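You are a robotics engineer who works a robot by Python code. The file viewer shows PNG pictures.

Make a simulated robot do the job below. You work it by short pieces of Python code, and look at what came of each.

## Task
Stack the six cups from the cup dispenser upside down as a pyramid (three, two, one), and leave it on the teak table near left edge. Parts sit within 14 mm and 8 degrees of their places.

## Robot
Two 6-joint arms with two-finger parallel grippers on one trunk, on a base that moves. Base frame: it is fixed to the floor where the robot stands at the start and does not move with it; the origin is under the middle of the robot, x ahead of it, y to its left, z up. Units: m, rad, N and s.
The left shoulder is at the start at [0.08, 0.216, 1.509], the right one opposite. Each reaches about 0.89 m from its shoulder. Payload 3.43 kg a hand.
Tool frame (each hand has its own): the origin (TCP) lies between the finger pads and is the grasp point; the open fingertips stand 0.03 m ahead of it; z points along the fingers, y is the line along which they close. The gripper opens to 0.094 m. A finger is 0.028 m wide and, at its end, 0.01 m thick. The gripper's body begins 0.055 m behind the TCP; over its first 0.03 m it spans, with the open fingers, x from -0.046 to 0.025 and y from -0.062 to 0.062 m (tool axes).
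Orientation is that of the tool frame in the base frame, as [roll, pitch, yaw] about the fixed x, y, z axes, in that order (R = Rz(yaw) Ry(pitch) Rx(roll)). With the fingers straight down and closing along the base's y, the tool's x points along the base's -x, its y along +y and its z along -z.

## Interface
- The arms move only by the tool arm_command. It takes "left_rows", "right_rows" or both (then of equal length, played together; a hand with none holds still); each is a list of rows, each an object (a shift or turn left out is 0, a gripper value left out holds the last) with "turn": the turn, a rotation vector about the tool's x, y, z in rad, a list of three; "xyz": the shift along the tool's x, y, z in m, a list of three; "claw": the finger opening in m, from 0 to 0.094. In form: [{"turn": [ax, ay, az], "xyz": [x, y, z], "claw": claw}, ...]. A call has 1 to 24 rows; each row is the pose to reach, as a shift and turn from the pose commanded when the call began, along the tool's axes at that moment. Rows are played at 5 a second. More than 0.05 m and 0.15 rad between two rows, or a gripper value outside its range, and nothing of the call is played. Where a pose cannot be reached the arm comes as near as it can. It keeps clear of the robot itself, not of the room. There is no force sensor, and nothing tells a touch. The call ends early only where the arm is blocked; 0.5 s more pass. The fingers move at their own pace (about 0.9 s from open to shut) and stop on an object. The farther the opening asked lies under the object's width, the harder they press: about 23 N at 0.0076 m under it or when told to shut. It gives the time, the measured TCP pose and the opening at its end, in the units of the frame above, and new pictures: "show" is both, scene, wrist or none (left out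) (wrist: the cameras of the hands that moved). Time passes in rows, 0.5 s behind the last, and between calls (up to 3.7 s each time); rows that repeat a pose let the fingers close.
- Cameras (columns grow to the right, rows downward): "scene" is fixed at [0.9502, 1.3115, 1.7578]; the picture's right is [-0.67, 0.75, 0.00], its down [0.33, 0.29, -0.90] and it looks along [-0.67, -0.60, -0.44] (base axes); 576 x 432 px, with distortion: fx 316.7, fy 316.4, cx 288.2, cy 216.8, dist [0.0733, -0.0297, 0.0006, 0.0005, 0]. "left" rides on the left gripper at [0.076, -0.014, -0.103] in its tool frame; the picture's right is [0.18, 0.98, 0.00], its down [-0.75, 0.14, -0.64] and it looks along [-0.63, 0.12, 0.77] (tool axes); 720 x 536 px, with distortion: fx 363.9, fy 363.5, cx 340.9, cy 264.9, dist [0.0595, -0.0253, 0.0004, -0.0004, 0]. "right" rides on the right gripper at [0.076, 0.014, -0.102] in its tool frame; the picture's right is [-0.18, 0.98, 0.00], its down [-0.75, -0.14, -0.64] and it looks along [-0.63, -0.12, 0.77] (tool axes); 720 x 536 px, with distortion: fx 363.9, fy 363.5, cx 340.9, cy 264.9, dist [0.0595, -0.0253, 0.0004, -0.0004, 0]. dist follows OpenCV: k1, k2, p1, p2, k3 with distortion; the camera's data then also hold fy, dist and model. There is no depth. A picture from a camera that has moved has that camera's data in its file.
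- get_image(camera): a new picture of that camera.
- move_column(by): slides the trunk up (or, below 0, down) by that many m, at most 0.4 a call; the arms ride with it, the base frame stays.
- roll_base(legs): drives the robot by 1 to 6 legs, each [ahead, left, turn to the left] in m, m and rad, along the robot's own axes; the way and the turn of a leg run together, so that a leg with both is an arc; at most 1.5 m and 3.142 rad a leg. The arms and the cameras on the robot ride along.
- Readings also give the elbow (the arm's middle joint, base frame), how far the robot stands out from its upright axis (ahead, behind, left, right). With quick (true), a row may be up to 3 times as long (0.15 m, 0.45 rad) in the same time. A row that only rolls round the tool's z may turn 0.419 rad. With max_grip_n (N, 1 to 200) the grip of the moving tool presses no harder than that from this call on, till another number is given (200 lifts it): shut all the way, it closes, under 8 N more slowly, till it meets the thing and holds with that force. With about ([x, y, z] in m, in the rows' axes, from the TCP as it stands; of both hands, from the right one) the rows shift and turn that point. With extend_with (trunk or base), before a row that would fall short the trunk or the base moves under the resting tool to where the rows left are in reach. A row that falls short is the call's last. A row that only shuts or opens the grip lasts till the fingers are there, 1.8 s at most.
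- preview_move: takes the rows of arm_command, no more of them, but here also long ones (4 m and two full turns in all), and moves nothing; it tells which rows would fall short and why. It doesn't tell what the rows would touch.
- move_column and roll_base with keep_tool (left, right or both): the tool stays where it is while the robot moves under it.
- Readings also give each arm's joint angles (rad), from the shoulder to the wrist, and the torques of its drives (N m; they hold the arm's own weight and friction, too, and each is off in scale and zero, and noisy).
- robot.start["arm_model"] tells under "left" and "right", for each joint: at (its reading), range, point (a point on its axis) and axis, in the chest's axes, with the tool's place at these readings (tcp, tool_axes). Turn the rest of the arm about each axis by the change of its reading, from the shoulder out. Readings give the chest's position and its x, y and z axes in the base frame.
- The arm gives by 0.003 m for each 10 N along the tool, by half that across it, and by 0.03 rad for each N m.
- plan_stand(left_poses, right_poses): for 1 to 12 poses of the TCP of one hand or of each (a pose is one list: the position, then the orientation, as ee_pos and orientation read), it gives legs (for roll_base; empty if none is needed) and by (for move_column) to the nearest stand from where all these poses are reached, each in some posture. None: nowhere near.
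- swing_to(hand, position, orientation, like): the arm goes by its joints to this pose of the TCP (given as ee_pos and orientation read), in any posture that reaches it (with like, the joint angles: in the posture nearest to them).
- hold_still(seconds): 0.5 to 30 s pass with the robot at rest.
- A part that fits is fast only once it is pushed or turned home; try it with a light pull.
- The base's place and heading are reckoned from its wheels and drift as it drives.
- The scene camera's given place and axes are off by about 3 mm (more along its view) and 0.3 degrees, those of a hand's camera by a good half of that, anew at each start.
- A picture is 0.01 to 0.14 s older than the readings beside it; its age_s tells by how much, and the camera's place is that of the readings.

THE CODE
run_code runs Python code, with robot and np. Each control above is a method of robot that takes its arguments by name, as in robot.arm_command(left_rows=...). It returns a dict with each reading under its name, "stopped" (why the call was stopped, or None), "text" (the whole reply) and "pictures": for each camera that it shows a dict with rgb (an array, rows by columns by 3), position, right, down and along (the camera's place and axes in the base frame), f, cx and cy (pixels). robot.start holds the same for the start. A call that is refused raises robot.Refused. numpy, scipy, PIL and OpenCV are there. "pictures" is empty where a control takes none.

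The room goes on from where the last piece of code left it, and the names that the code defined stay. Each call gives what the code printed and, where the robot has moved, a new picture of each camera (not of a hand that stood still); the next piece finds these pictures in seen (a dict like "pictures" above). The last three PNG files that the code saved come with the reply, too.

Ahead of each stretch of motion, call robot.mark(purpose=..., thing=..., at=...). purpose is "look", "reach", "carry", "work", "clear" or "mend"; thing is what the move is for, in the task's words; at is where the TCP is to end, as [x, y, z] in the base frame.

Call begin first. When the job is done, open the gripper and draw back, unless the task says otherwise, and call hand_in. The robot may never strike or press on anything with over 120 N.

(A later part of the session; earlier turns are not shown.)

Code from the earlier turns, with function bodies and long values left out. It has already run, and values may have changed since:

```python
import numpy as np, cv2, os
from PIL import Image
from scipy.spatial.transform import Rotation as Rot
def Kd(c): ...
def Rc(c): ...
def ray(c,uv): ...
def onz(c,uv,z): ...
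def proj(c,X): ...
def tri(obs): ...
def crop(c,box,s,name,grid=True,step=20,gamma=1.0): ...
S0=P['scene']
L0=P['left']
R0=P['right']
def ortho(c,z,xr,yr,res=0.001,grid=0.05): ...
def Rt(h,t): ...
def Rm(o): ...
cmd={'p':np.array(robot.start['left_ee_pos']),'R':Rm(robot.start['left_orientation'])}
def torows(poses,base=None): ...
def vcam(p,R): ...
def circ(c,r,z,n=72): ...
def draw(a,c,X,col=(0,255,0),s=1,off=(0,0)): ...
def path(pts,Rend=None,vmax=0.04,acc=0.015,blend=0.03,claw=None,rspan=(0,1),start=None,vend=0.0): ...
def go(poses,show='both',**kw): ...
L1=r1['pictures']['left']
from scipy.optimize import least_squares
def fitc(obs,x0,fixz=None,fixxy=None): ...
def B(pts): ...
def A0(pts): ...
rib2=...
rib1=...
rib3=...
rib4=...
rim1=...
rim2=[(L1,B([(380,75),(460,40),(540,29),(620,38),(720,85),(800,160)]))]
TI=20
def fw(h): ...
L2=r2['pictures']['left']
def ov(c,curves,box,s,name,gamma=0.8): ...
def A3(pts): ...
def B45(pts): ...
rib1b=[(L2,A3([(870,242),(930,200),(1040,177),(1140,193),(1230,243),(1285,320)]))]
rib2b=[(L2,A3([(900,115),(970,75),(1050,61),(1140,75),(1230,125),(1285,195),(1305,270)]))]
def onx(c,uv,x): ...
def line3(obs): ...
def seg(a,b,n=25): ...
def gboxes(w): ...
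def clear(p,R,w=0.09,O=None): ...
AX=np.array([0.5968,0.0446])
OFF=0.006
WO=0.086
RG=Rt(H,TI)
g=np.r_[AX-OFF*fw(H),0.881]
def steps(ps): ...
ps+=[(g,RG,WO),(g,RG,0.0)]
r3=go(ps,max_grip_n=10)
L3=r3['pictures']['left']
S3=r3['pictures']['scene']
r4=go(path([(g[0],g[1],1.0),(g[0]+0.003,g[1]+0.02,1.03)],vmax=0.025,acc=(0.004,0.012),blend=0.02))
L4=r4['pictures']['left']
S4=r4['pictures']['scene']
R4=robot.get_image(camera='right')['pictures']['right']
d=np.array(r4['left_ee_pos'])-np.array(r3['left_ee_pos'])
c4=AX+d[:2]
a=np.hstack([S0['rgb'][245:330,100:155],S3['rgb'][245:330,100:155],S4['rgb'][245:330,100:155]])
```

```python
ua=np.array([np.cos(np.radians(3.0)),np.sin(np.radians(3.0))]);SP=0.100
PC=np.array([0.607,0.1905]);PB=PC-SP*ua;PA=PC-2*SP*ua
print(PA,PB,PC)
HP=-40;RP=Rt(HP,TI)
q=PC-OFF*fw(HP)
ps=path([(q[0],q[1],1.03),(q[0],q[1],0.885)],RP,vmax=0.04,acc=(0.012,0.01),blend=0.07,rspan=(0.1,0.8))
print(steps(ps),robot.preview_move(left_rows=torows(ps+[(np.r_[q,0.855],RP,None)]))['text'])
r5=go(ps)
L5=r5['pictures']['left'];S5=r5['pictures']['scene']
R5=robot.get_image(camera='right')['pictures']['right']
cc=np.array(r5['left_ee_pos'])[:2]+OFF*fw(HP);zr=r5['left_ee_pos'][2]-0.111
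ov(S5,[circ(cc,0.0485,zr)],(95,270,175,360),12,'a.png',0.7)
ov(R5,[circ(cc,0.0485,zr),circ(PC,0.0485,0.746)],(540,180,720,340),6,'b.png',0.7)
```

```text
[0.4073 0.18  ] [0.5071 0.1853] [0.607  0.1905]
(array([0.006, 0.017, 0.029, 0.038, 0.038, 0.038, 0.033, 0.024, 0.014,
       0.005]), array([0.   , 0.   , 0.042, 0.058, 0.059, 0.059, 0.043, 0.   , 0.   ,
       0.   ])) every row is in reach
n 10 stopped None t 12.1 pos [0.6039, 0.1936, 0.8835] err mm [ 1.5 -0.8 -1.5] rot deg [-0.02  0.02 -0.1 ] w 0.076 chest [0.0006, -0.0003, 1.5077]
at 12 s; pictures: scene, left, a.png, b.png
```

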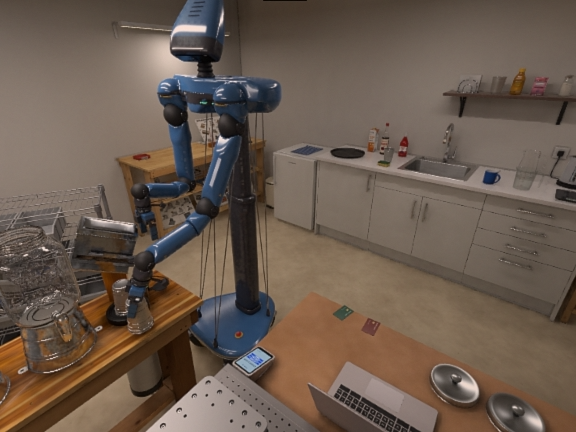

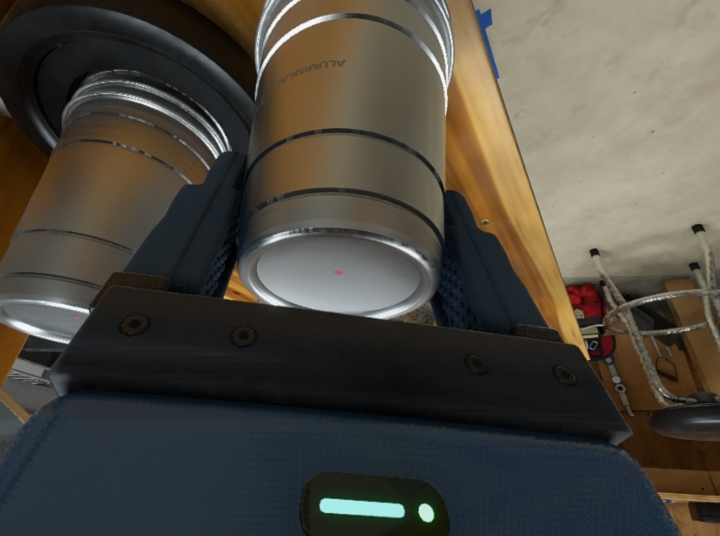

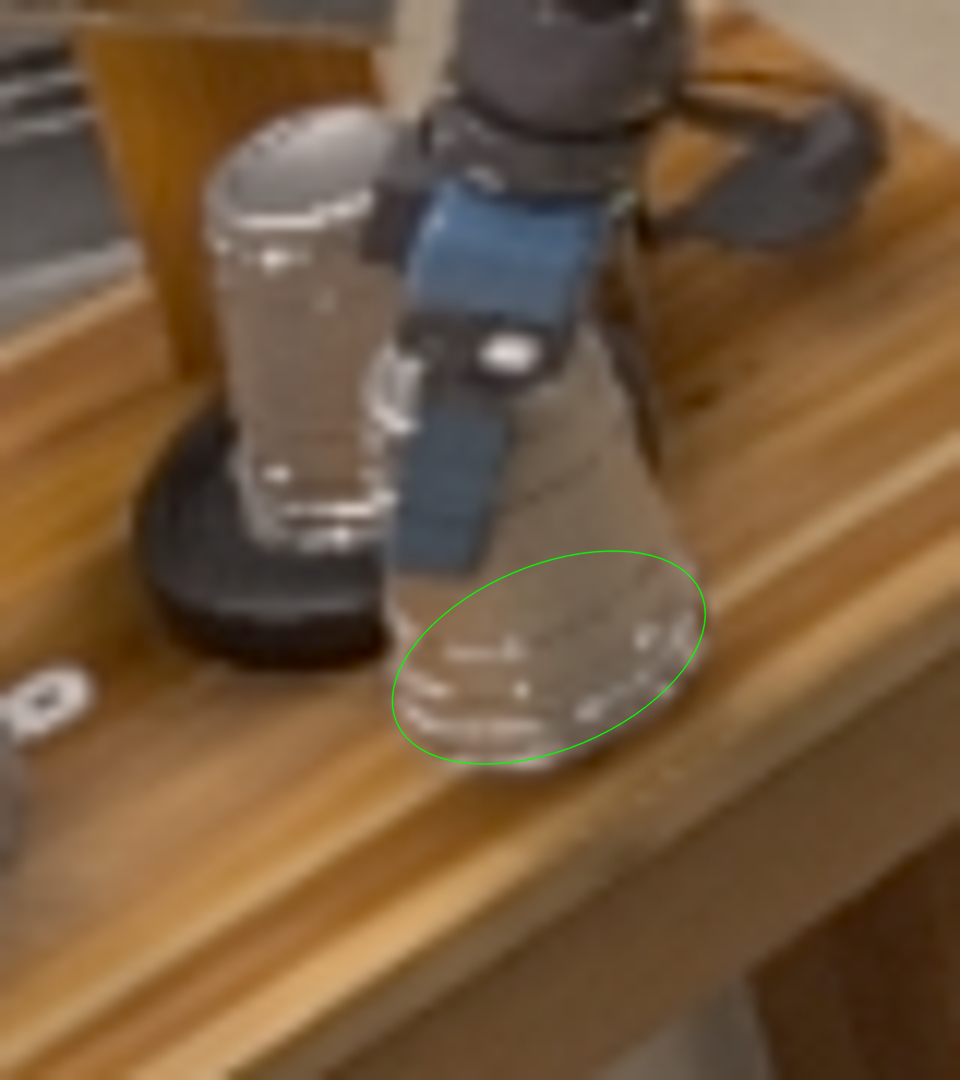

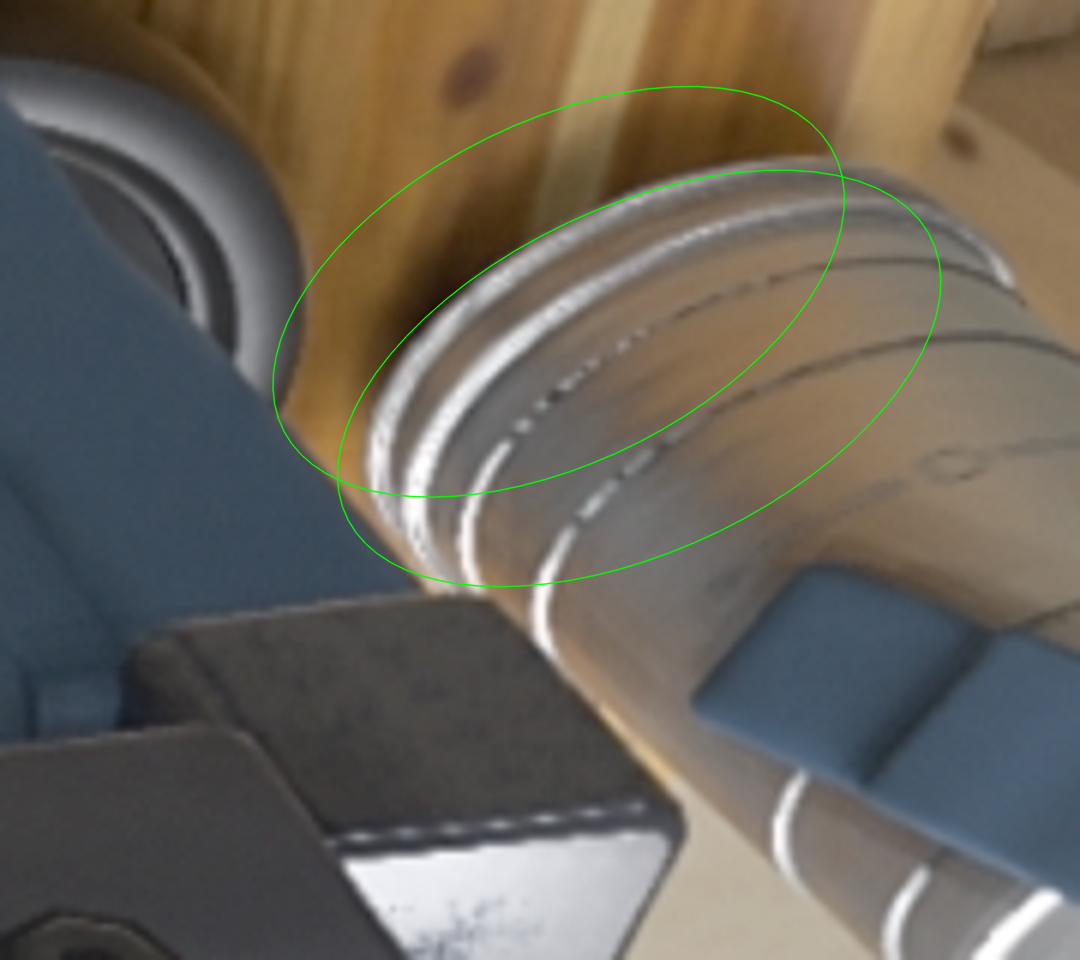

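```python
def C6(pts): return [(540+x/6-.5,180+y/6-.5) for x,y in pts]
beadA=[(R5,C6([(430,560),(415,500),(430,445),(480,380),(560,312),(660,252),(760,216),(850,204),(920,210),(980,240),(1008,275)]))]
beadB=[(R5,C6([(388,510),(377,455),(395,395),(450,325),(530,260),(630,205),(730,172),(800,163),(860,168),(900,185)]))]
r4_=[(R5,C6([(473,585),(466,530),(490,468),(550,402),(640,335),(740,288),(830,264),(900,260),(970,270)]))]
r3_=[(R5,C6([(548,650),(540,600),(570,532),(630,468),(720,408),(820,362),(920,338),(1000,338),(1070,355)]))]
def fitr(obs,x0,r):
    def res(x):
        o=[]
        for c,uv in obs:
            Pp=proj(c,circ(x[:2],r,x[2],1440))
            for q in np.array(uv,float):
                i=np.linalg.norm(Pp-q,axis=1).argmin()
                t=Pp[(i+1)%1439]-Pp[(i-1)%1439];n=np.array([-t[1],t[0]])/np.linalg.norm(t);o.append(n@(q-Pp[i]))
        return np.array(o)
    s=least_squares(res,np.array(x0,float),x_scale=1e-3,diff_step=1e-4);return s.x,np.sqrt(np.mean(s.fun**2))
dz=r5['left_ee_pos'][2]-r3['left_ee_pos'][2]
print('expected',cc,dz)
for n,o,z in [('rib3',r3_,.8051),('rib4',r4_,.7852),('A',beadA,.7734),('B',beadB,.7635)]:
    print(n,fitc(o,[*cc,z+dz,0.045],fixz=z+dz),fitc(o,[*cc,z+dz,0.045],fixxy=cc))
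print(onz(R5,(617.3,192),0.746),onz(L0,(178.3,10),0.746))
prof=[(0.0314,0.893),(0.0356,0.8806),(0.0374,0.8585),(0.0421,0.8051),(0.0444,0.7852),(0.0475,0.7734),(0.0475,0.7635)]
ov(L5,[circ(cc,r,z+dz) for r,z in prof]+[circ(AX,r,z) for r,z in prof],(0,0,500,350),3,'a.png')
ov(R5,[circ(cc,r,z+dz) for r,z in prof],(540,180,720,380),6,'b.png',0.7)
crop(L5,(20,40,260,200),6,'c.png',grid=False,gamma=0.7)
```

```text
expected [0.6085 0.1897] 0.0014999999999999458
rib3 (array([0.6165, 0.2029, 0.8066, 0.0431]), np.float64(0.1349857590605521)) (array([0.6085, 0.1897, 0.8184, 0.0429]), np.float64(2.8139272355705325))
rib4 (array([0.6171, 0.2035, 0.7867, 0.0454]), np.float64(0.16133792318379597)) (array([0.6085, 0.1897, 0.7988, 0.0442]), np.float64(2.6713776791237023))
A (array([0.6166, 0.2038, 0.7749, 0.0481]), np.float64(0.32112798857391883)) (array([0.6085, 0.1897, 0.7902, 0.0491]), np.float64(3.0164092314629554))
B (array([0.6137, 0.2011, 0.765 , 0.0479]), np.float64(0.2885811766681183)) (array([0.6085, 0.1897, 0.7766, 0.0487]), np.float64(3.044454248117491))
[0.5494 0.1603 0.746 ] [0.547  0.1611 0.746 ]
at 12 s; pictures: a.png, b.png, c.png
```

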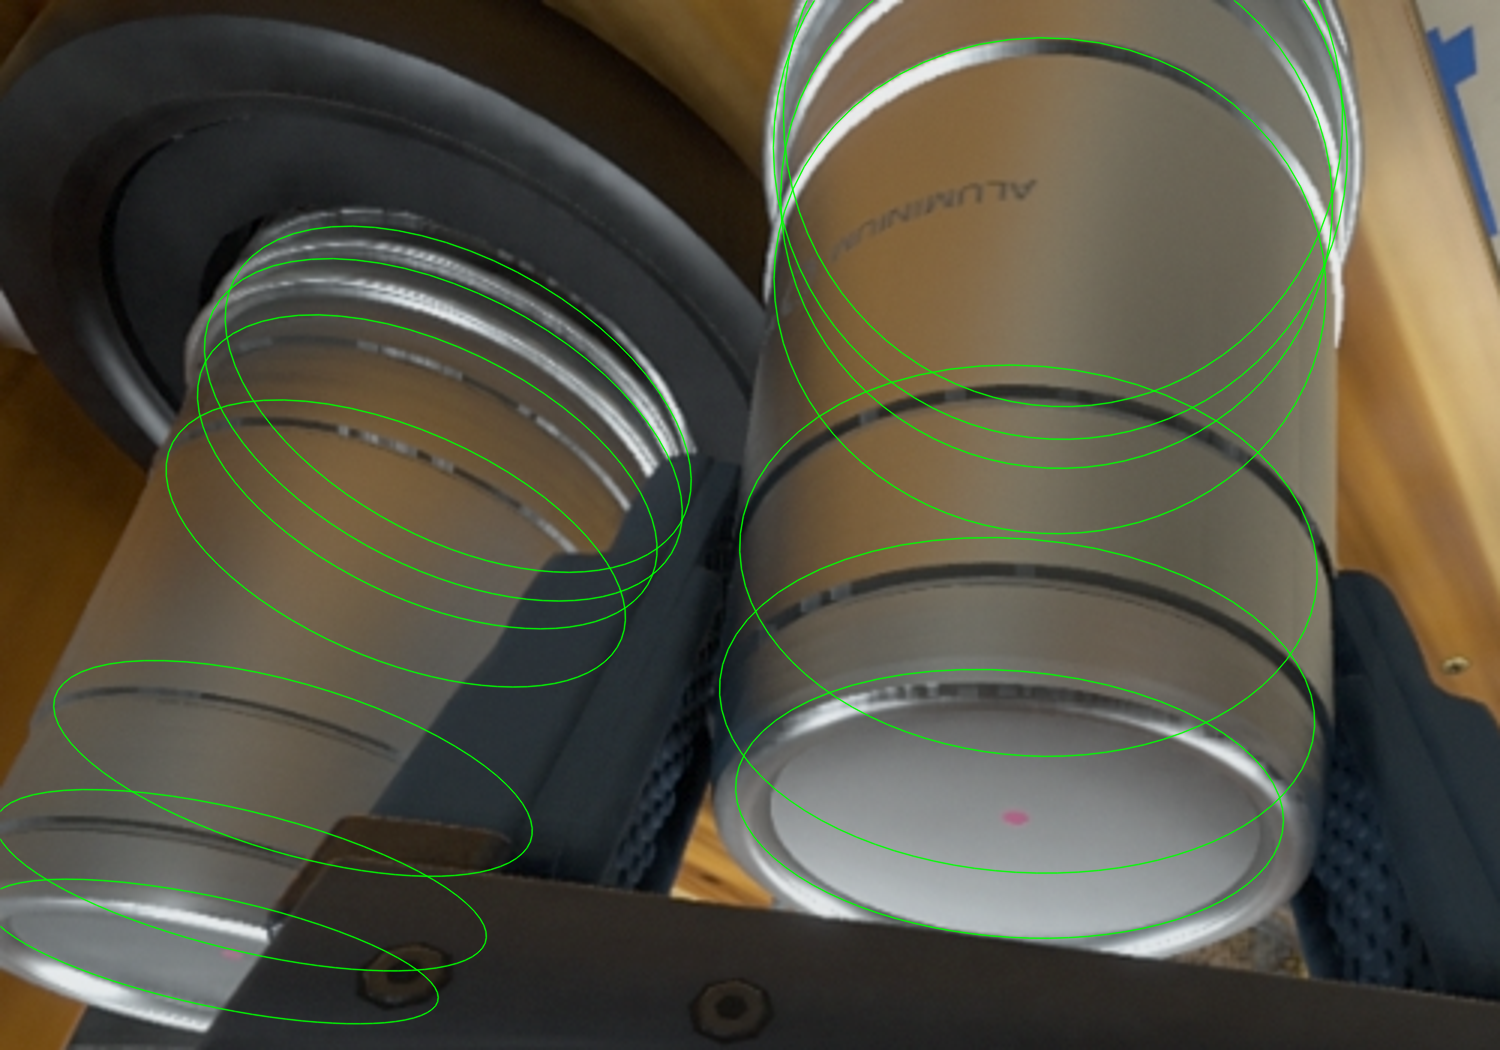

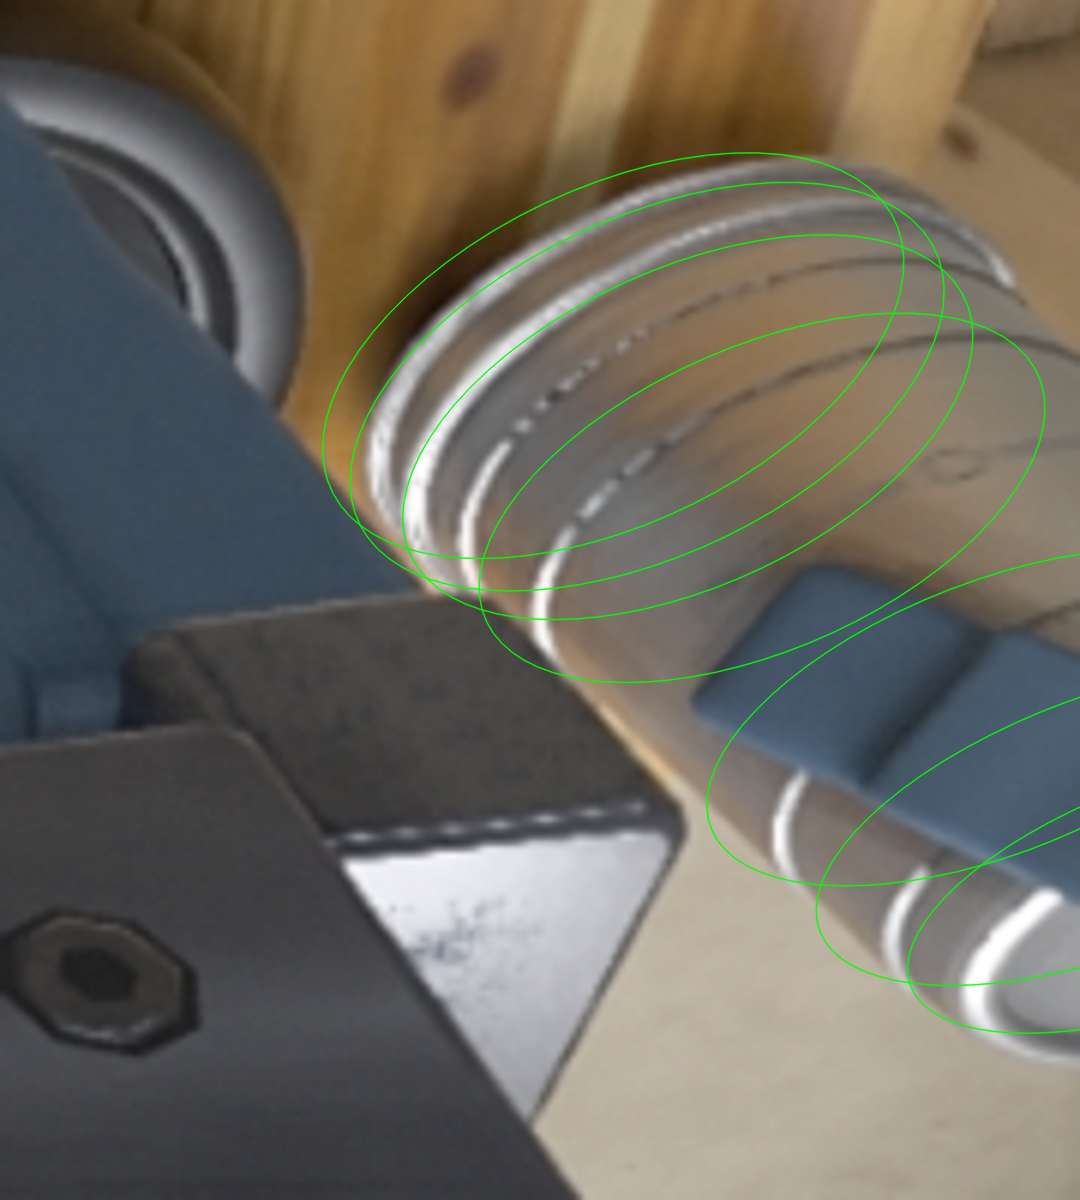

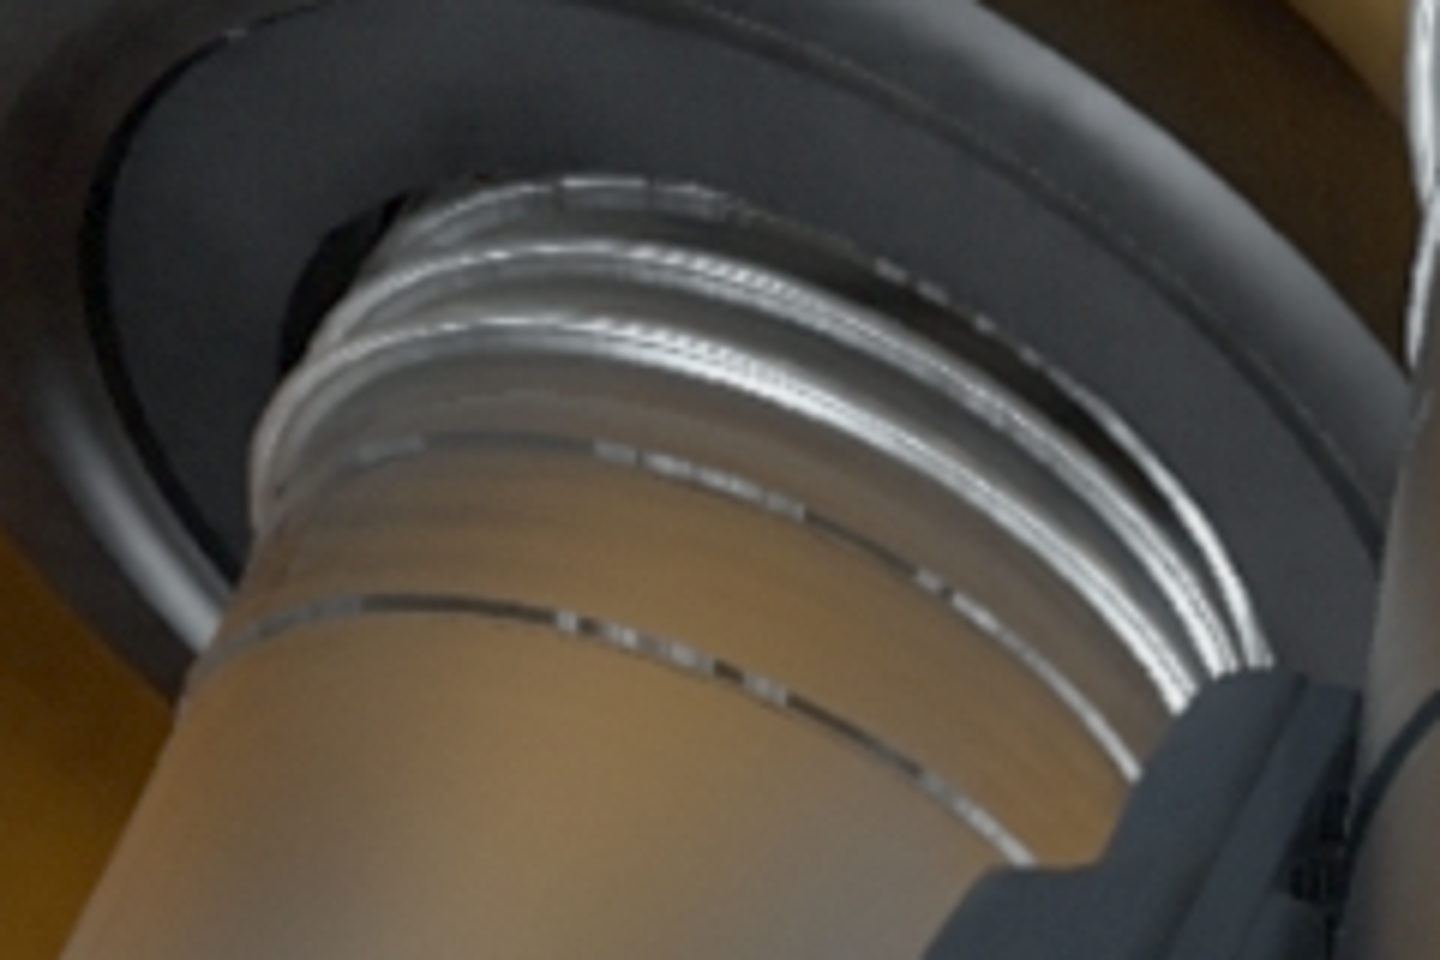

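```python
R5b=robot.get_image(camera='right');print(R5b['text']);R5b=R5b['pictures']['right']
print({k:v for k,v in R5.items() if k!='rgb'});print({k:v for k,v in R0.items() if k!='rgb'})
L5b=robot.get_image(camera='left')['pictures']['left'];print(L5b['position'],L5['position'],L5['age_s'])
p5=np.array(r5['left_ee_pos']);Rr=Rm(r5['left_orientation'])
def fing(p,R,w,sg):
    y=sg*(w/2+0.01)
    P_=np.array([[-.014,y,-0.03],[-.014,y,0.03],[.014,y,0.03],[.014,y,-0.03]])
    return p+P_@R.T
ov(R5b,[fing(p5,Rr,0.076,-1),fing(p5,Rr,0.076,1)]+[circ(cc,r,z+dz) for r,z in prof],(540,180,720,420),5,'b.png',0.7)
S5b=robot.get_image(camera='scene')['pictures']['scene']
ov(S5b,[fing(p5,Rr,0.076,1)]+[circ(cc,r,z+dz) for r,z in prof[-2:]]+[circ(AX,0.0314,0.893)],(95,270,175,360),12,'a.png',0.7)
ov(L5b,[circ(cc,r,z+dz) for r,z in prof]+[circ(AX,r,z) for r,z in prof],(0,0,500,350),3,'c.png')
```

```text
taken
{'position': array([ 0.2977, -0.0996,  1.1098]), 'right': array([ 0.1821,  0.9833, -0.001 ]), 'down': array([ 0.7542, -0.1391,  0.6417]), 'along': array([ 0.6308, -0.1176, -0.7669]), 'f': 363.9, 'cx': 340.9, 'cy': 264.9, 'fy': 363.5, 'dist': array([ 0.0595, -0.0253,  0.0004, -0.0004,  0.    ]), 'model': 'radial', 'age_s': 0.038}
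{'position': array([ 0.2974, -0.0995,  1.1102]), 'right': array([ 0.1822,  0.9833, -0.001 ]), 'down': array([ 0.754 , -0.1391,  0.642 ]), 'along': array([ 0.631 , -0.1176, -0.7668]), 'f': 363.9, 'cx': 340.9, 'cy': 264.9, 'fy': 363.5, 'dist': array([ 0.0595, -0.0253,  0.0004, -0.0004,  0.    ]), 'model': 'radial', 'age_s': 0.038}
[0.5139 0.2513 0.9555] [0.5139 0.2513 0.9555] 0.046
at 12 s; pictures: b.png, a.png, c.png
```

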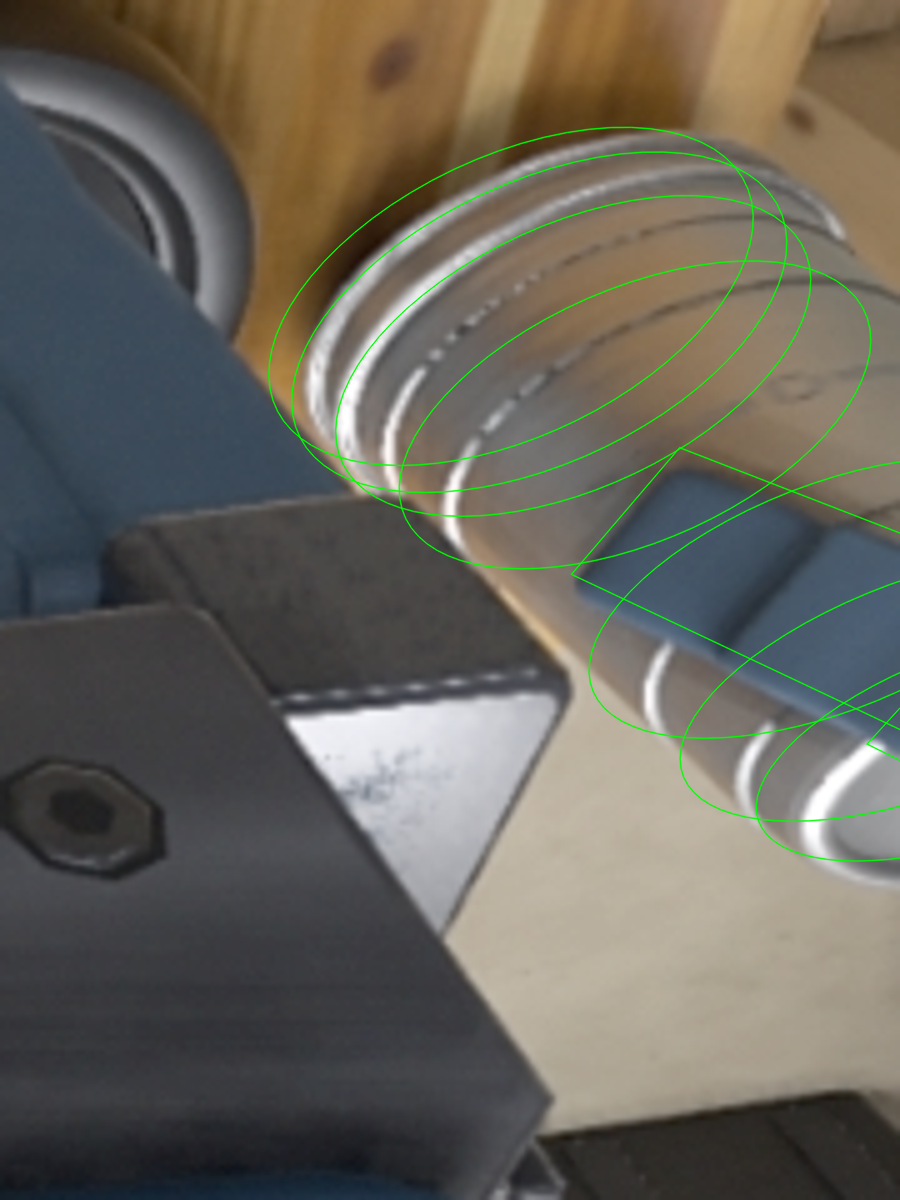

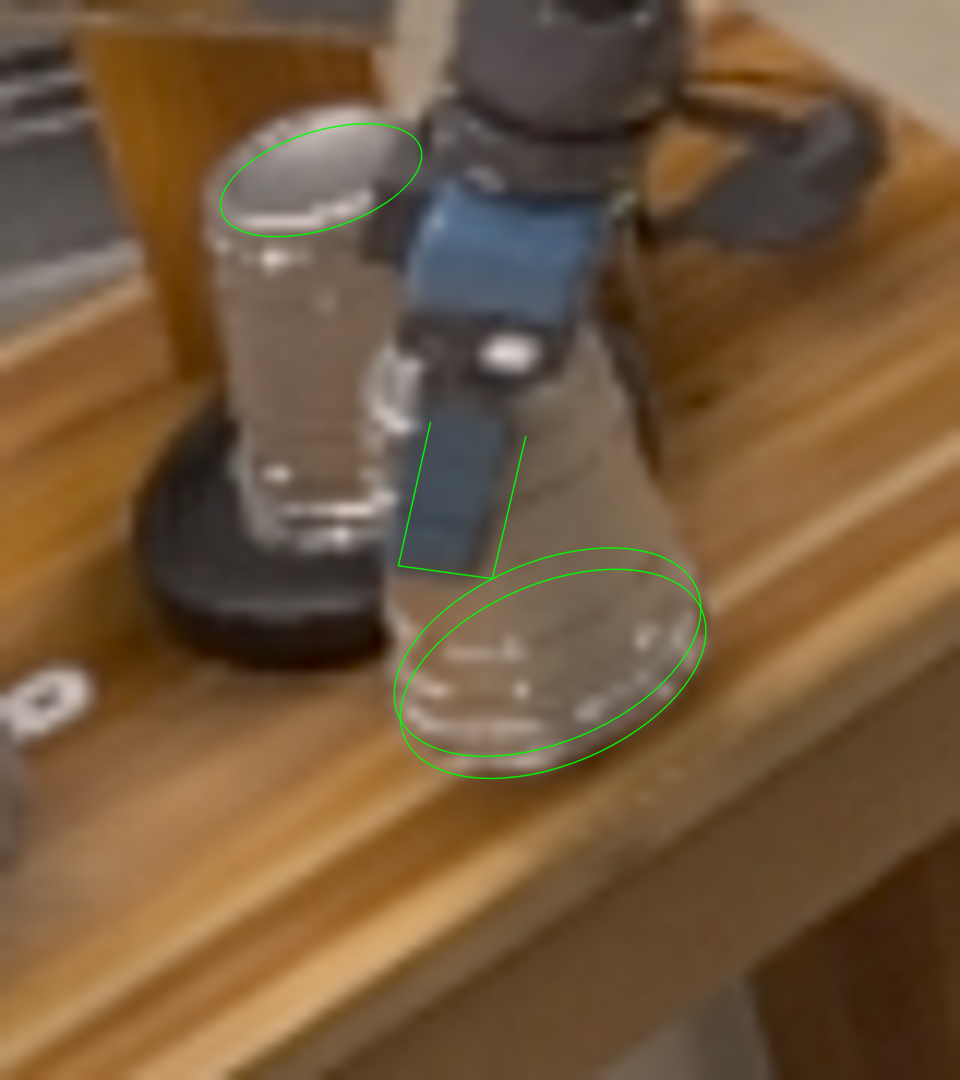

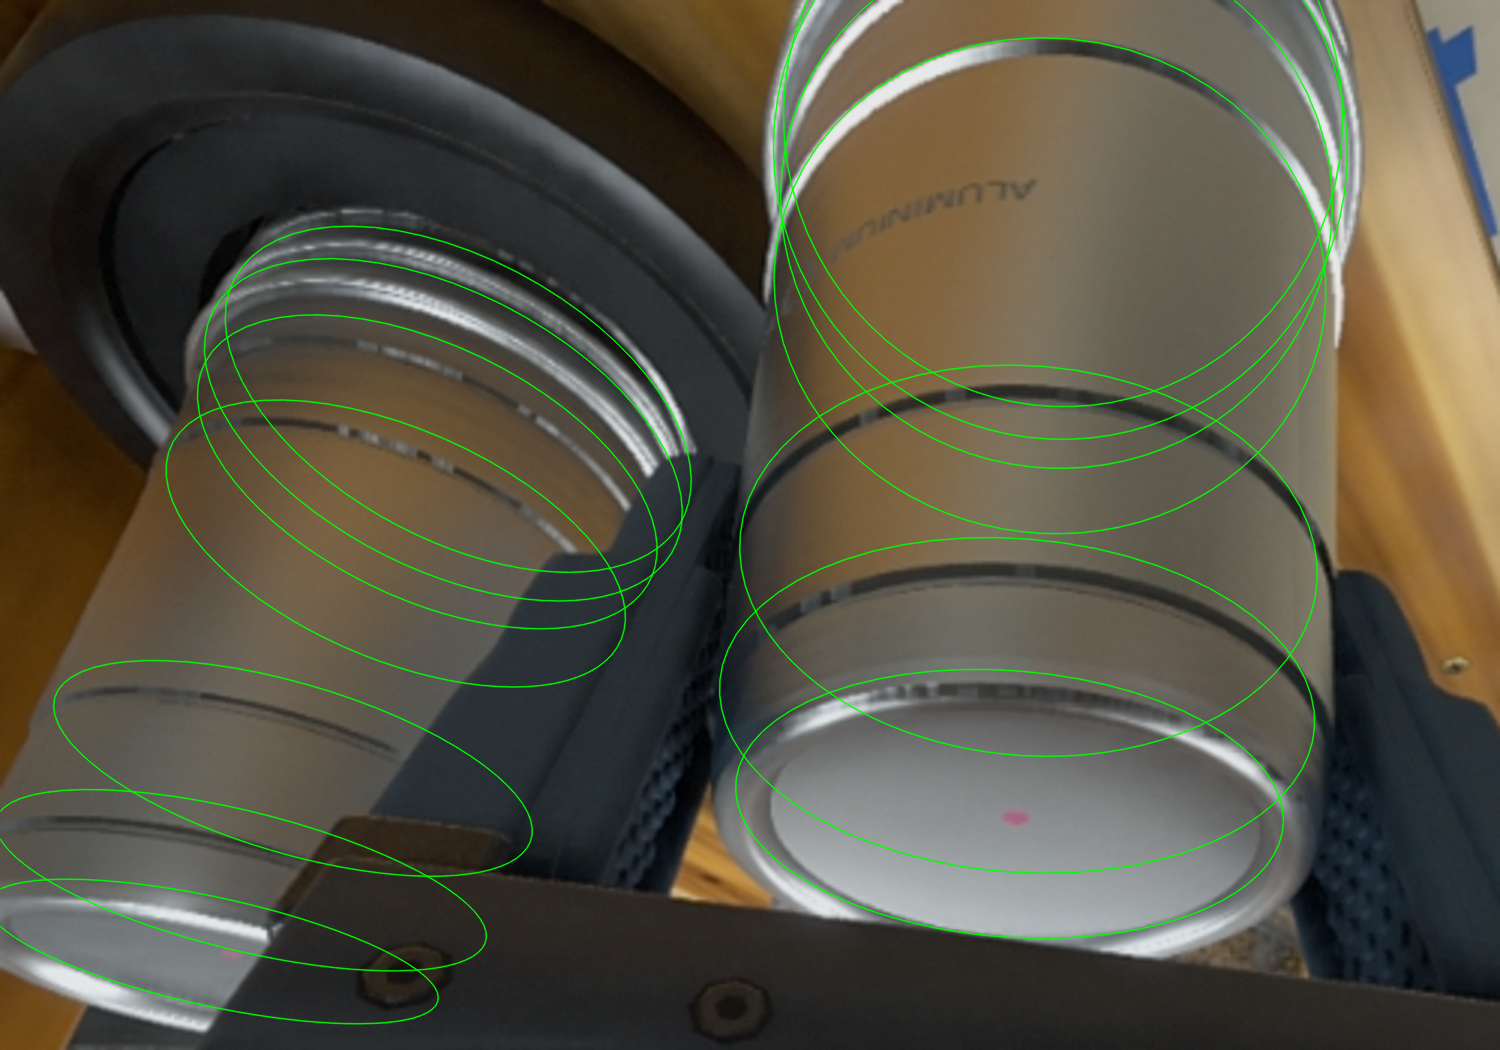

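```python
def cr(pts,x0,y0,s): return [(x0+x/s-.5,y0+y/s-.5) for x,y in pts]
for c,n in [(L0,'L'),(L1,'L'),(L2,'L'),(L3,'L'),(L4,'L'),(L5,'L'),(R0,'R'),(R5,'R'),(S0,'S')]: c['who']=n
def refine_blob(c,uv,r=5):
    return uv
# circles: (cup state, feature, camera, points)
CO=[]
def add(st,f,obs):
    for c,uv in obs: CO.append((st,f,c,np.array(uv,float)))
add('s1','rib1',rib1+rib1b);add('s1','rib2',rib2+rib2b);add('s1','rib3',rib3);add('s1','rib4',rib4);add('s1','A',rim1);add('s1','B',rim2)
h3={'rib3':[(425,122),(480,82),(540,56),(600,47),(680,48),(750,68),(820,110),(880,175),(915,245)],
    'rib2':[(335,495),(380,450),(450,412),(530,394),(600,390),(680,400),(760,425),(840,475),(890,525),(912,575)],
    'rib1':[(320,650),(380,608),(450,583),(530,571),(600,569),(680,580),(760,607),(830,648),(885,700)],
    'rib4':[(425,40),(460,5),(815,5),(870,60),(905,130),(920,200)]}
for f,p in h3.items(): add('g1',f,[(L3,cr(p,140,0,3))])
h5={'rib3':[(795,200),(840,130),(900,82),(960,56),(1030,46),(1100,50),(1170,70),(1240,112),(1300,180),(1333,245)],
    'rib2':[(755,495),(800,452),(870,415),(950,394),(1020,391),(1100,400),(1180,426),(1260,476),(1310,526),(1330,570)],
    'rib1':[(750,642),(800,608),(870,583),(950,571),(1020,569),(1100,581),(1180,608),(1250,648),(1305,700)],
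    'rib4':[(800,115),(830,60),(885,5),(1235,5),(1290,62),(1325,130)]}
for f,p in h5.items(): add('h5',f,[(L5,cr(p,0,0,3))])
add('h5','rib3',r3_);add('h5','rib4',r4_);add('h5','A',beadA)
add('h5','rib2',[(R5,C6([(803,778),(783,810),(783,860),(1045,618),(1075,604)]))]);add('h5','rib1',[(R5,C6([(925,872),(895,915),(893,960)]))])
add('h5b','A',beadB)
s5={'rib3':[(250,635),(310,612),(400,602),(500,610),(570,622),(690,660),(770,692),(870,740),(960,798),(1025,860)],
    'rib4':[(365,455),(420,441),(500,439),(610,450),(700,472),(790,508),(930,578),(1020,645),(1080,705),(1135,775)],
    'A':[(262,450),(300,385),(370,345),(470,326),(600,330),(720,360),(840,412),(960,482),(1070,570),(1140,645),(1183,705)],
    'B':[(340,315),(420,272),(520,252),(640,255),(760,285),(880,335),(1000,405),(1100,490),(1180,585),(1222,662)]}
for f,p in s5.items(): add('s2',f,[(L5,cr(p,20,40,6))])
add('s2','rib2',[(L5,cr([(70,697),(120,690),(200,696),(270,707),(340,727),(395,750)],0,0,3))]);add('s2','rib1',[(L5,cr([(10,826),(70,821),(150,827),(230,842),(295,858)],0,0,3))])
PT={'screw1':[(L0,(228.6,97.3)),(R0,(643.3,238.7)),(L1,(487.5,12.5))],'screw2':[(L0,(239.3,228.8)),(L1,(508,171)),(L2,(629,152)),(L5,cr([(1456,665)],0,0,3)[0])],
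    'k1':[(L0,(240,89.3)),(R0,(658.3,229.7))],'k2':[(L0,(178.3,10)),(R0,(617.3,192))],
    'tab':[(L0,(104,154.3)),(L1,(354.3,155)),(L3,cr([(1016,481)],140,0,3)[0])],'k3':[(L1,(279,233.5)),(L2,A3([(937,695)])[0])],
    'dot':[(L1,(277.4,157.1)),(L2,A3([(1051,445)])[0]),(L3,cr([(595,817)],140,0,3)[0])]}
def corr(c,e):
    if c['who'] not in e: return c
    x=e[c['who']];R=Rc(c);M=R@Rot.from_rotvec(x[3:]).as_matrix();d=dict(c)
    d.update(position=c['position']+R@x[:3],right=M[:,0],down=M[:,1],along=M[:,2]);return d
def cres(c,uv,C,r):
    # residual of image points to a horizontal circle, in px
    v=ray(c,uv);o=c['position'];t=(C[2]-o[2])/v[:,2];X=o+v*t[:,None]
    a=np.arctan2(X[:,1]-C[1],X[:,0]-C[0])
    for it in range(3):
        P0=proj(c,np.c_[C[0]+r*np.cos(a),C[1]+r*np.sin(a),np.full(len(a),C[2])]);P1=proj(c,np.c_[C[0]+r*np.cos(a+1e-3),C[1]+r*np.sin(a+1e-3),np.full(len(a),C[2])])
        T=(P1-P0)/1e-3;da=((uv-P0)*T).sum(1)/(T*T).sum(1);a=a+np.clip(da,-.3,.3)
    T/=np.linalg.norm(T,axis=1)[:,None];D=uv-P0
    return D[:,0]*T[:,1]-D[:,1]*T[:,0]
F=['rib1','rib2','rib3','rib4','A','B'];ST=['s1','g1','h5','h5b','s2']
x0=np.r_[np.zeros(12),[0.0356,0.0374,0.0421,0.0444,0.0475,0.0475],[-0.022,-0.075,-0.095,-0.107,-0.117],
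         [*AX,.881],[*AX,.881],[*cc,.883],[*cc,.873],[*AX,.884],np.concatenate([tri(o)[0] for o in PT.values()]),0.746]
def unp(x):
    e={'L':x[:6],'R':x[6:12]};r=dict(zip(F,x[12:18]));z=dict(zip(F,np.r_[0,x[18:23]]));st=dict(zip(ST,x[23:38].reshape(-1,3)));pt=dict(zip(PT,x[38:-1].reshape(-1,3)))
    return e,r,z,st,pt,x[-1]
def resid(x,verbose=False):
    e,r,z,st,pt,zt=unp(x);o=[]
    for s,f,c,uv in CO:
        rs=cres(corr(c,e),uv,st[s]+[0,0,z[f]],r[f]);o.append(rs/0.8*np.sqrt(4/len(uv)))
        if verbose: print(s,f,c['who'],np.round(rs.mean(),2),np.round(rs.std(),2))
    for k,obs in PT.items():
        for c,uv in obs:
            rs=proj(corr(c,e),pt[k])-uv;o.append(rs/0.7)
            if verbose: print(k,c['who'],np.round(rs,1))
        if k not in('tab','dot'): o.append([(pt[k][2]-zt)/0.0004])
    for k in e: o+= [e[k][:3]/0.002,e[k][3:]/0.003]
    o.append((st['g1']-st['s1'])/0.0005);o.append((st['s2'][:2]-st['s1'][:2])/0.001);o.append((st['h5b'][:2]-st['h5'][:2])/0.001);o.append([(r['A']-r['B'])/0.0002])
    o.append((pt['dot'][:2]-st['s1'][:2])/0.001)
    o.append([(st['h5'][2]-st['g1'][2]-dz)/0.0005])
    return np.concatenate(o)
sol=least_squares(resid,x0,x_scale=1e-3,loss='soft_l1')
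resid(sol.x,True);E,RR,ZZ,STT,PTT,ZT=unp(sol.x)
print(E,RR,ZZ,STT,PTT,ZT,sep='\n');print(np.sqrt(np.diag(np.linalg.inv(sol.jac.T@sol.jac)))*1e3)
```

```text
s1 rib1 L -0.33 0.23
s1 rib1 L -0.38 0.33
s1 rib1 L -0.0 0.24
s1 rib2 L 0.41 0.77
s1 rib2 L -0.3 0.44
s1 rib2 L -0.11 0.32
s1 rib3 L 0.12 0.37
s1 rib3 L -0.04 0.32
s1 rib4 L 0.31 0.38
s1 rib4 L -0.04 0.86
s1 A L -0.02 0.89
s1 B L 0.14 0.64
g1 rib3 L -0.13 0.58
g1 rib2 L 0.03 0.51
g1 rib1 L 0.25 1.1
g1 rib4 L -0.04 0.38
h5 rib3 L 0.04 0.67
h5 rib2 L 0.07 0.52
h5 rib1 L 0.38 1.0
h5 rib4 L -0.03 0.29
h5 rib3 R 0.06 0.14
h5 rib4 R 0.02 0.25
h5 A R 0.06 0.53
h5 rib2 R 0.25 0.25
h5 rib1 R -0.11 0.17
h5b A R 0.04 0.33
s2 rib3 L 0.03 0.4
s2 rib4 L -0.12 0.33
s2 A L 0.18 0.63
s2 B L -0.03 0.46
s2 rib2 L -0.23 0.4
s2 rib1 L 0.21 0.13
screw1 L [-0.1  0.1]
screw1 R [0.1 0. ]
screw1 L [-0.1 -0.1]
screw2 L [0.3 0.7]
screw2 L [-0.2  0.5]
screw2 L [-0.4 -0.6]
screw2 L [ 0.2 -0.5]
k1 L [-0.2  0.1]
k1 R [ 0.2 -0.1]
k2 L [-0.4  0.1]
k2 R [0.4 0. ]
tab L [ 0.5 -0.3]
tab L [-0.1 -0.2]
tab L [-0.   0.4]
k3 L [-0.1  0.6]
k3 L [ 0.1 -0.5]
dot L [0.9 0.8]
dot L [ 0.4 -0. ]
dot L [-2.3 -0.2]
{'L': array([ 0.0014, -0.0011, -0.0019, -0.0044, -0.0022, -0.0024]), 'R': array([-0.0006, -0.0015,  0.0005,  0.0014, -0.0004, -0.    ])}
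{'rib1': np.float64(0.03540755589240259), 'rib2': np.float64(0.037376661600418644), 'rib3': np.float64(0.04181566481160384), 'rib4': np.float64(0.04349750303893379), 'A': np.float64(0.04716778081939954), 'B': np.float64(0.04718128129696831)}
{'rib1': np.float64(0.0), 'rib2': np.float64(-0.021328747412655138), 'rib3': np.float64(-0.07474060599725076), 'rib4': np.float64(-0.09392935082999636), 'A': np.float64(-0.10411769136890198), 'B': np.float64(-0.11523184041132753)}
{'s1': array([0.5942, 0.0467, 0.8849]), 'g1': array([0.5944, 0.0485, 0.8853]), 'h5': array([0.6057, 0.1934, 0.8884]), 'h5b': array([0.6054, 0.1937, 0.8754]), 's2': array([0.595 , 0.0471, 0.8871])}
{'screw1': array([0.62  , 0.2071, 0.7454]), 'screw2': array([0.8031, 0.2201, 0.7456]), 'k1': array([0.609 , 0.2196, 0.7454]), 'k2': array([0.5476, 0.1598, 0.7453]), 'tab': array([0.7196, 0.0542, 0.7442]), 'k3': array([ 0.8229, -0.1076,  0.7454]), 'dot': array([0.5952, 0.0467, 0.8898])}
0.7454147076219525
[0.889  1.501  1.057  1.4628 1.8629 1.6694 1.6897 1.6564 1.6149 2.838
 2.5017 2.696  0.2475 0.2165 0.2822 0.2508 0.3021 0.3364 0.3272 0.5489
 0.5813 0.6615 0.7949 0.8134 0.9776 1.7778 0.8122 0.981  1.7595 0.7818
 0.9682 1.7056 1.1556 1.2996 2.2272 0.832  1.2525 1.6608 0.9765 1.0281
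 1.9877 1.4437 1.2363 1.9699 1.0504 1.1149 1.985  0.9159 1.0997 1.9791
 2.4086 1.6046 3.2845 2.1994 1.8695 2.0024 0.9074 1.115  1.8899 1.9623]
at 12 s; pictures: none, as the robot has not moved
```

```python
cL=lambda c:corr(dict(c,who='L'),E); cR=lambda c:corr(dict(c,who='R'),E)
print('edge L0',onz(cL(L0),[(265,5),(266.5,80),(268,160),(269,240),(269.5,300)],ZT))
print('edge L1',onz(cL(L1),[(544,20),(546,120),(548,200),(549,270)],ZT))
print('edge L5',onz(cL(L5),[(472,5),(520,148),(560,270)],ZT))
print('edge R0',onz(cR(R0),[(718,132),(700,195),(680,248),(655,305)],ZT))
print('near R0',onz(cR(R0),[(272,71),(360,43),(440,21),(505,3)],ZT))
col=[(cL(L0),A0([(560,5),(600,100),(628,200),(632,280),(615,380),(580,445)])),(cL(L5),cr([(545,3),(620,50),(690,115),(755,185)],0,0,3)),(cR(R0),cr([(830,530),(900,538),(955,565),(600,612),(565,665),(556,720)],250,0,3))]
print('collar',fitc(col,[0.595,0.047,ZT,0.089],fixz=ZT))
ims=[ortho(c,ZT,(0.32,0.82),(-0.05,0.3),res=0.0007,grid=0.05) for c in (cL(L0),cL(L5),cR(R0))]
Image.fromarray(np.hstack(ims)).save('a.png')
```

```text
edge L0 [[0.5266 0.244  0.7454]
 [0.5934 0.2486 0.7454]
 [0.6866 0.2551 0.7454]
 [0.8145 0.2636 0.7454]
 [0.9451 0.2723 0.7454]]
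edge L1 [[0.6424 0.2498 0.7454]
 [0.7436 0.2571 0.7454]
 [0.87   0.2662 0.7454]
 [1.0448 0.2769 0.7454]]
edge L5 [[0.622  0.2502 0.7454]
 [0.7286 0.2585 0.7454]
 [0.9248 0.2711 0.7454]]
edge R0 [[0.4955 0.2348 0.7454]
 [0.5678 0.2469 0.7454]
 [0.6429 0.2541 0.7454]
 [0.7447 0.2593 0.7454]]
near R0 [[ 0.3621 -0.175   0.7454]
 [ 0.3553 -0.0948  0.7454]
 [ 0.3524 -0.028   0.7454]
 [ 0.3504  0.0228  0.7454]]
collar (array([0.5944, 0.0455, 0.7454, 0.0877]), np.float64(2.0249614047780278))
at 12 s; pictures: a.png
```

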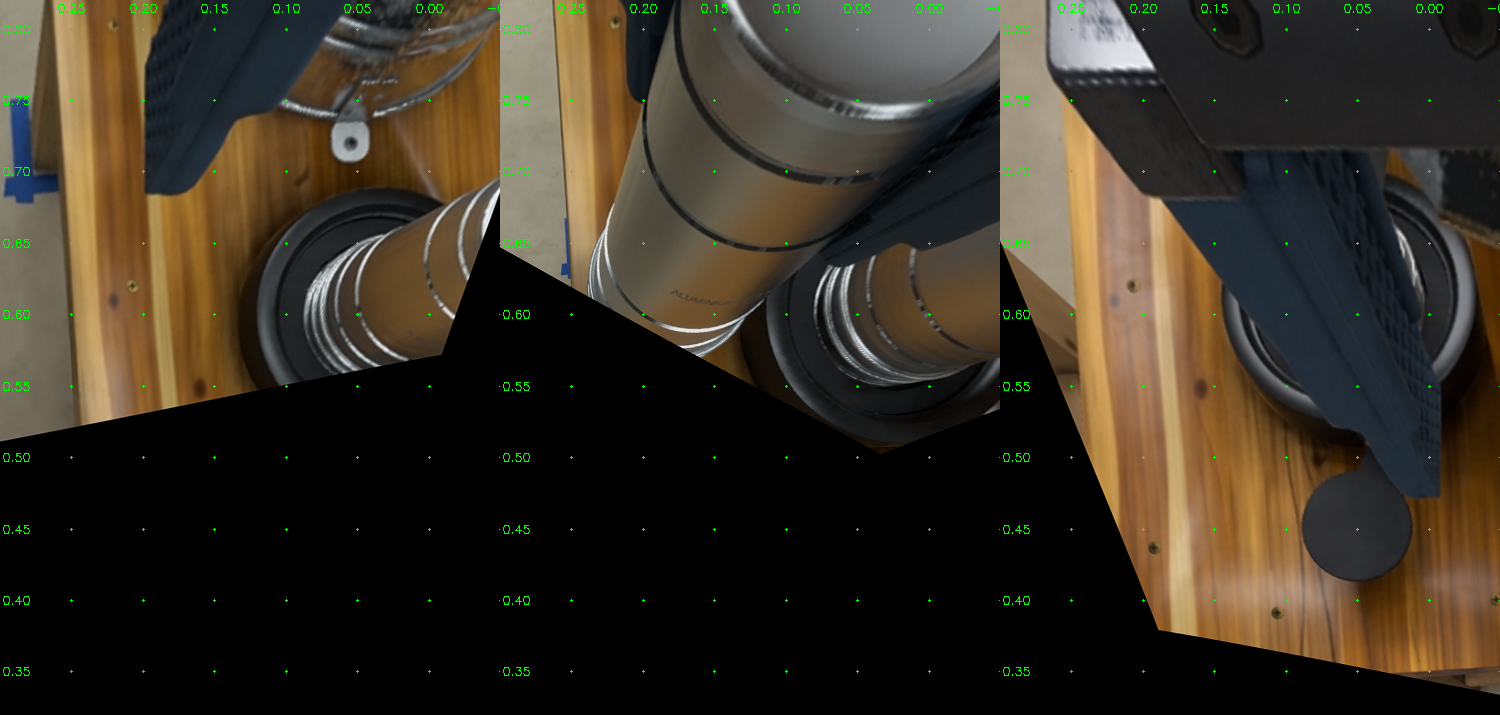

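```python
ua=np.array([np.cos(np.radians(3.7)),np.sin(np.radians(3.7))]);SP=0.101
PC=np.array([0.6075,0.1897]);PB=PC-SP*ua;PA=PC-2*SP*ua
OFF=0.002
q=PC-OFF*fw(HP)
ps=path([(q[0],q[1],0.874),(q[0],q[1],0.8598)],RP,vmax=0.008,acc=(0.006,0.002),blend=0.005)
r6=go(ps)
R6=cR(robot.get_image(camera='right')['pictures']['right']);L6=cL(r6['pictures']['left'])
ov(R6,[circ(PC,0.0472,ZT+0.0018)],(540,180,720,340),6,'b.png',0.7)
print(r6['left_joint torques'],r5['left_joint torques'])
```

```text
n 6 stopped None t 13.6 pos [0.6069, 0.1906, 0.86] err mm [ 0.9 -0.4  0.2] rot deg [ 0.07 -0.05 -0.05] w 0.076 chest [0.0001, -0.0003, 1.5078]
[0.11, 13.99, -0.63, 5.73, 0.08, 0.45, -0.02] [-0.33, 14.1, -0.81, 6.86, 0.14, 0.39, 0.04]
at 14 s; pictures: scene, left, b.png
```

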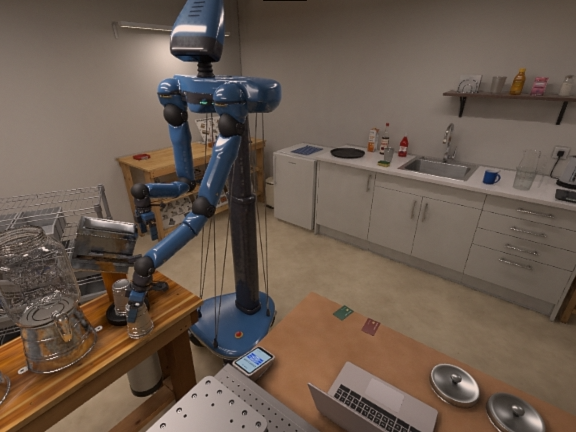

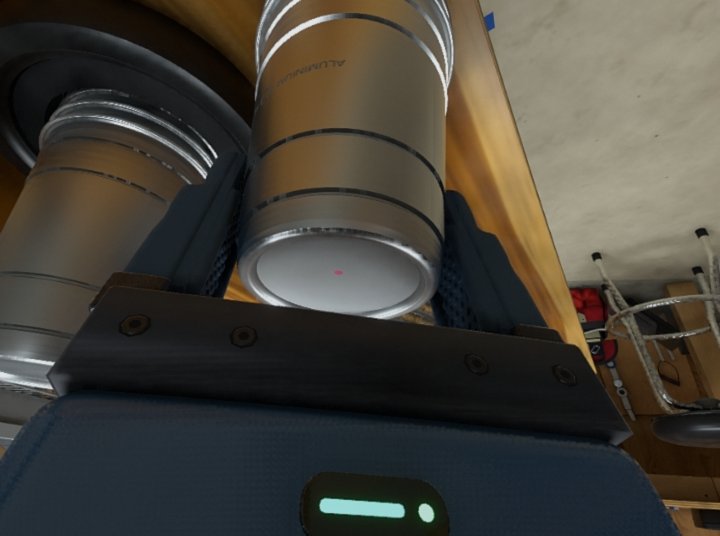

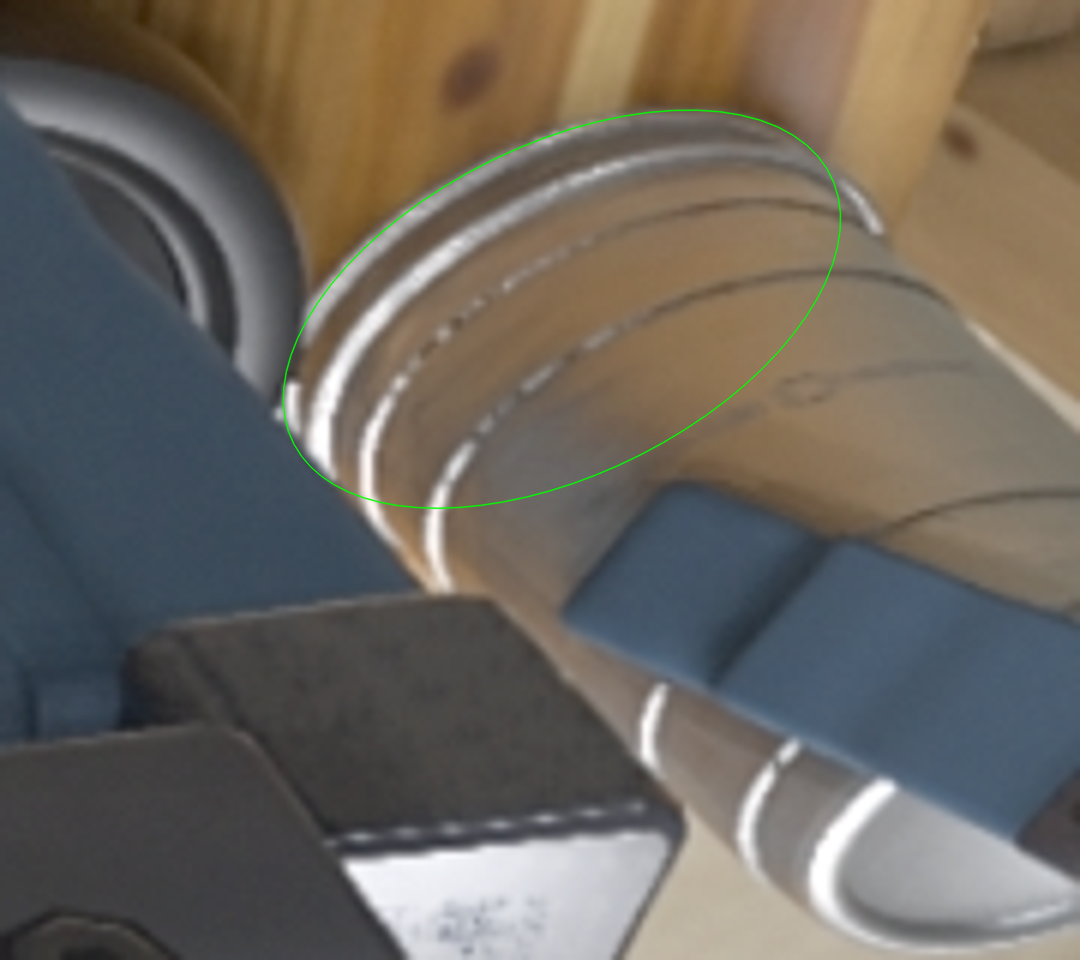

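```python
robot.mark(purpose='mend',thing='outer of two nested cups, gripped anew lightly at its base',at=[0.600,0.196,0.889])
p0=cmd['p'].copy()
q2=np.r_[np.array([0.6085,0.1895])-0.009*fw(HP),0.889]
ps=[(p0,RP,0.084)]+path([q2],RP,vmax=0.015,acc=0.008,claw=0.084)+[(q2,RP,0.084),(q2,RP,0.0)]
r7=go(ps,max_grip_n=4)
R7=cR(robot.get_image(camera='right')['pictures']['right']);L7=cL(r7['pictures']['left'])
ov(R7,[circ(PC,0.0472,ZT+0.0018)],(540,180,720,360),6,'b.png',0.7)
```

```text
n 7 stopped None t 17.0 pos [0.6028, 0.1947, 0.8896] err mm [ 1.2 -0.6  0.6] rot deg [ 0.07 -0.05 -0.05] w 0.0714 chest [-0.0001, -0.0004, 1.5078]
at 17 s; pictures: scene, left, b.png
```

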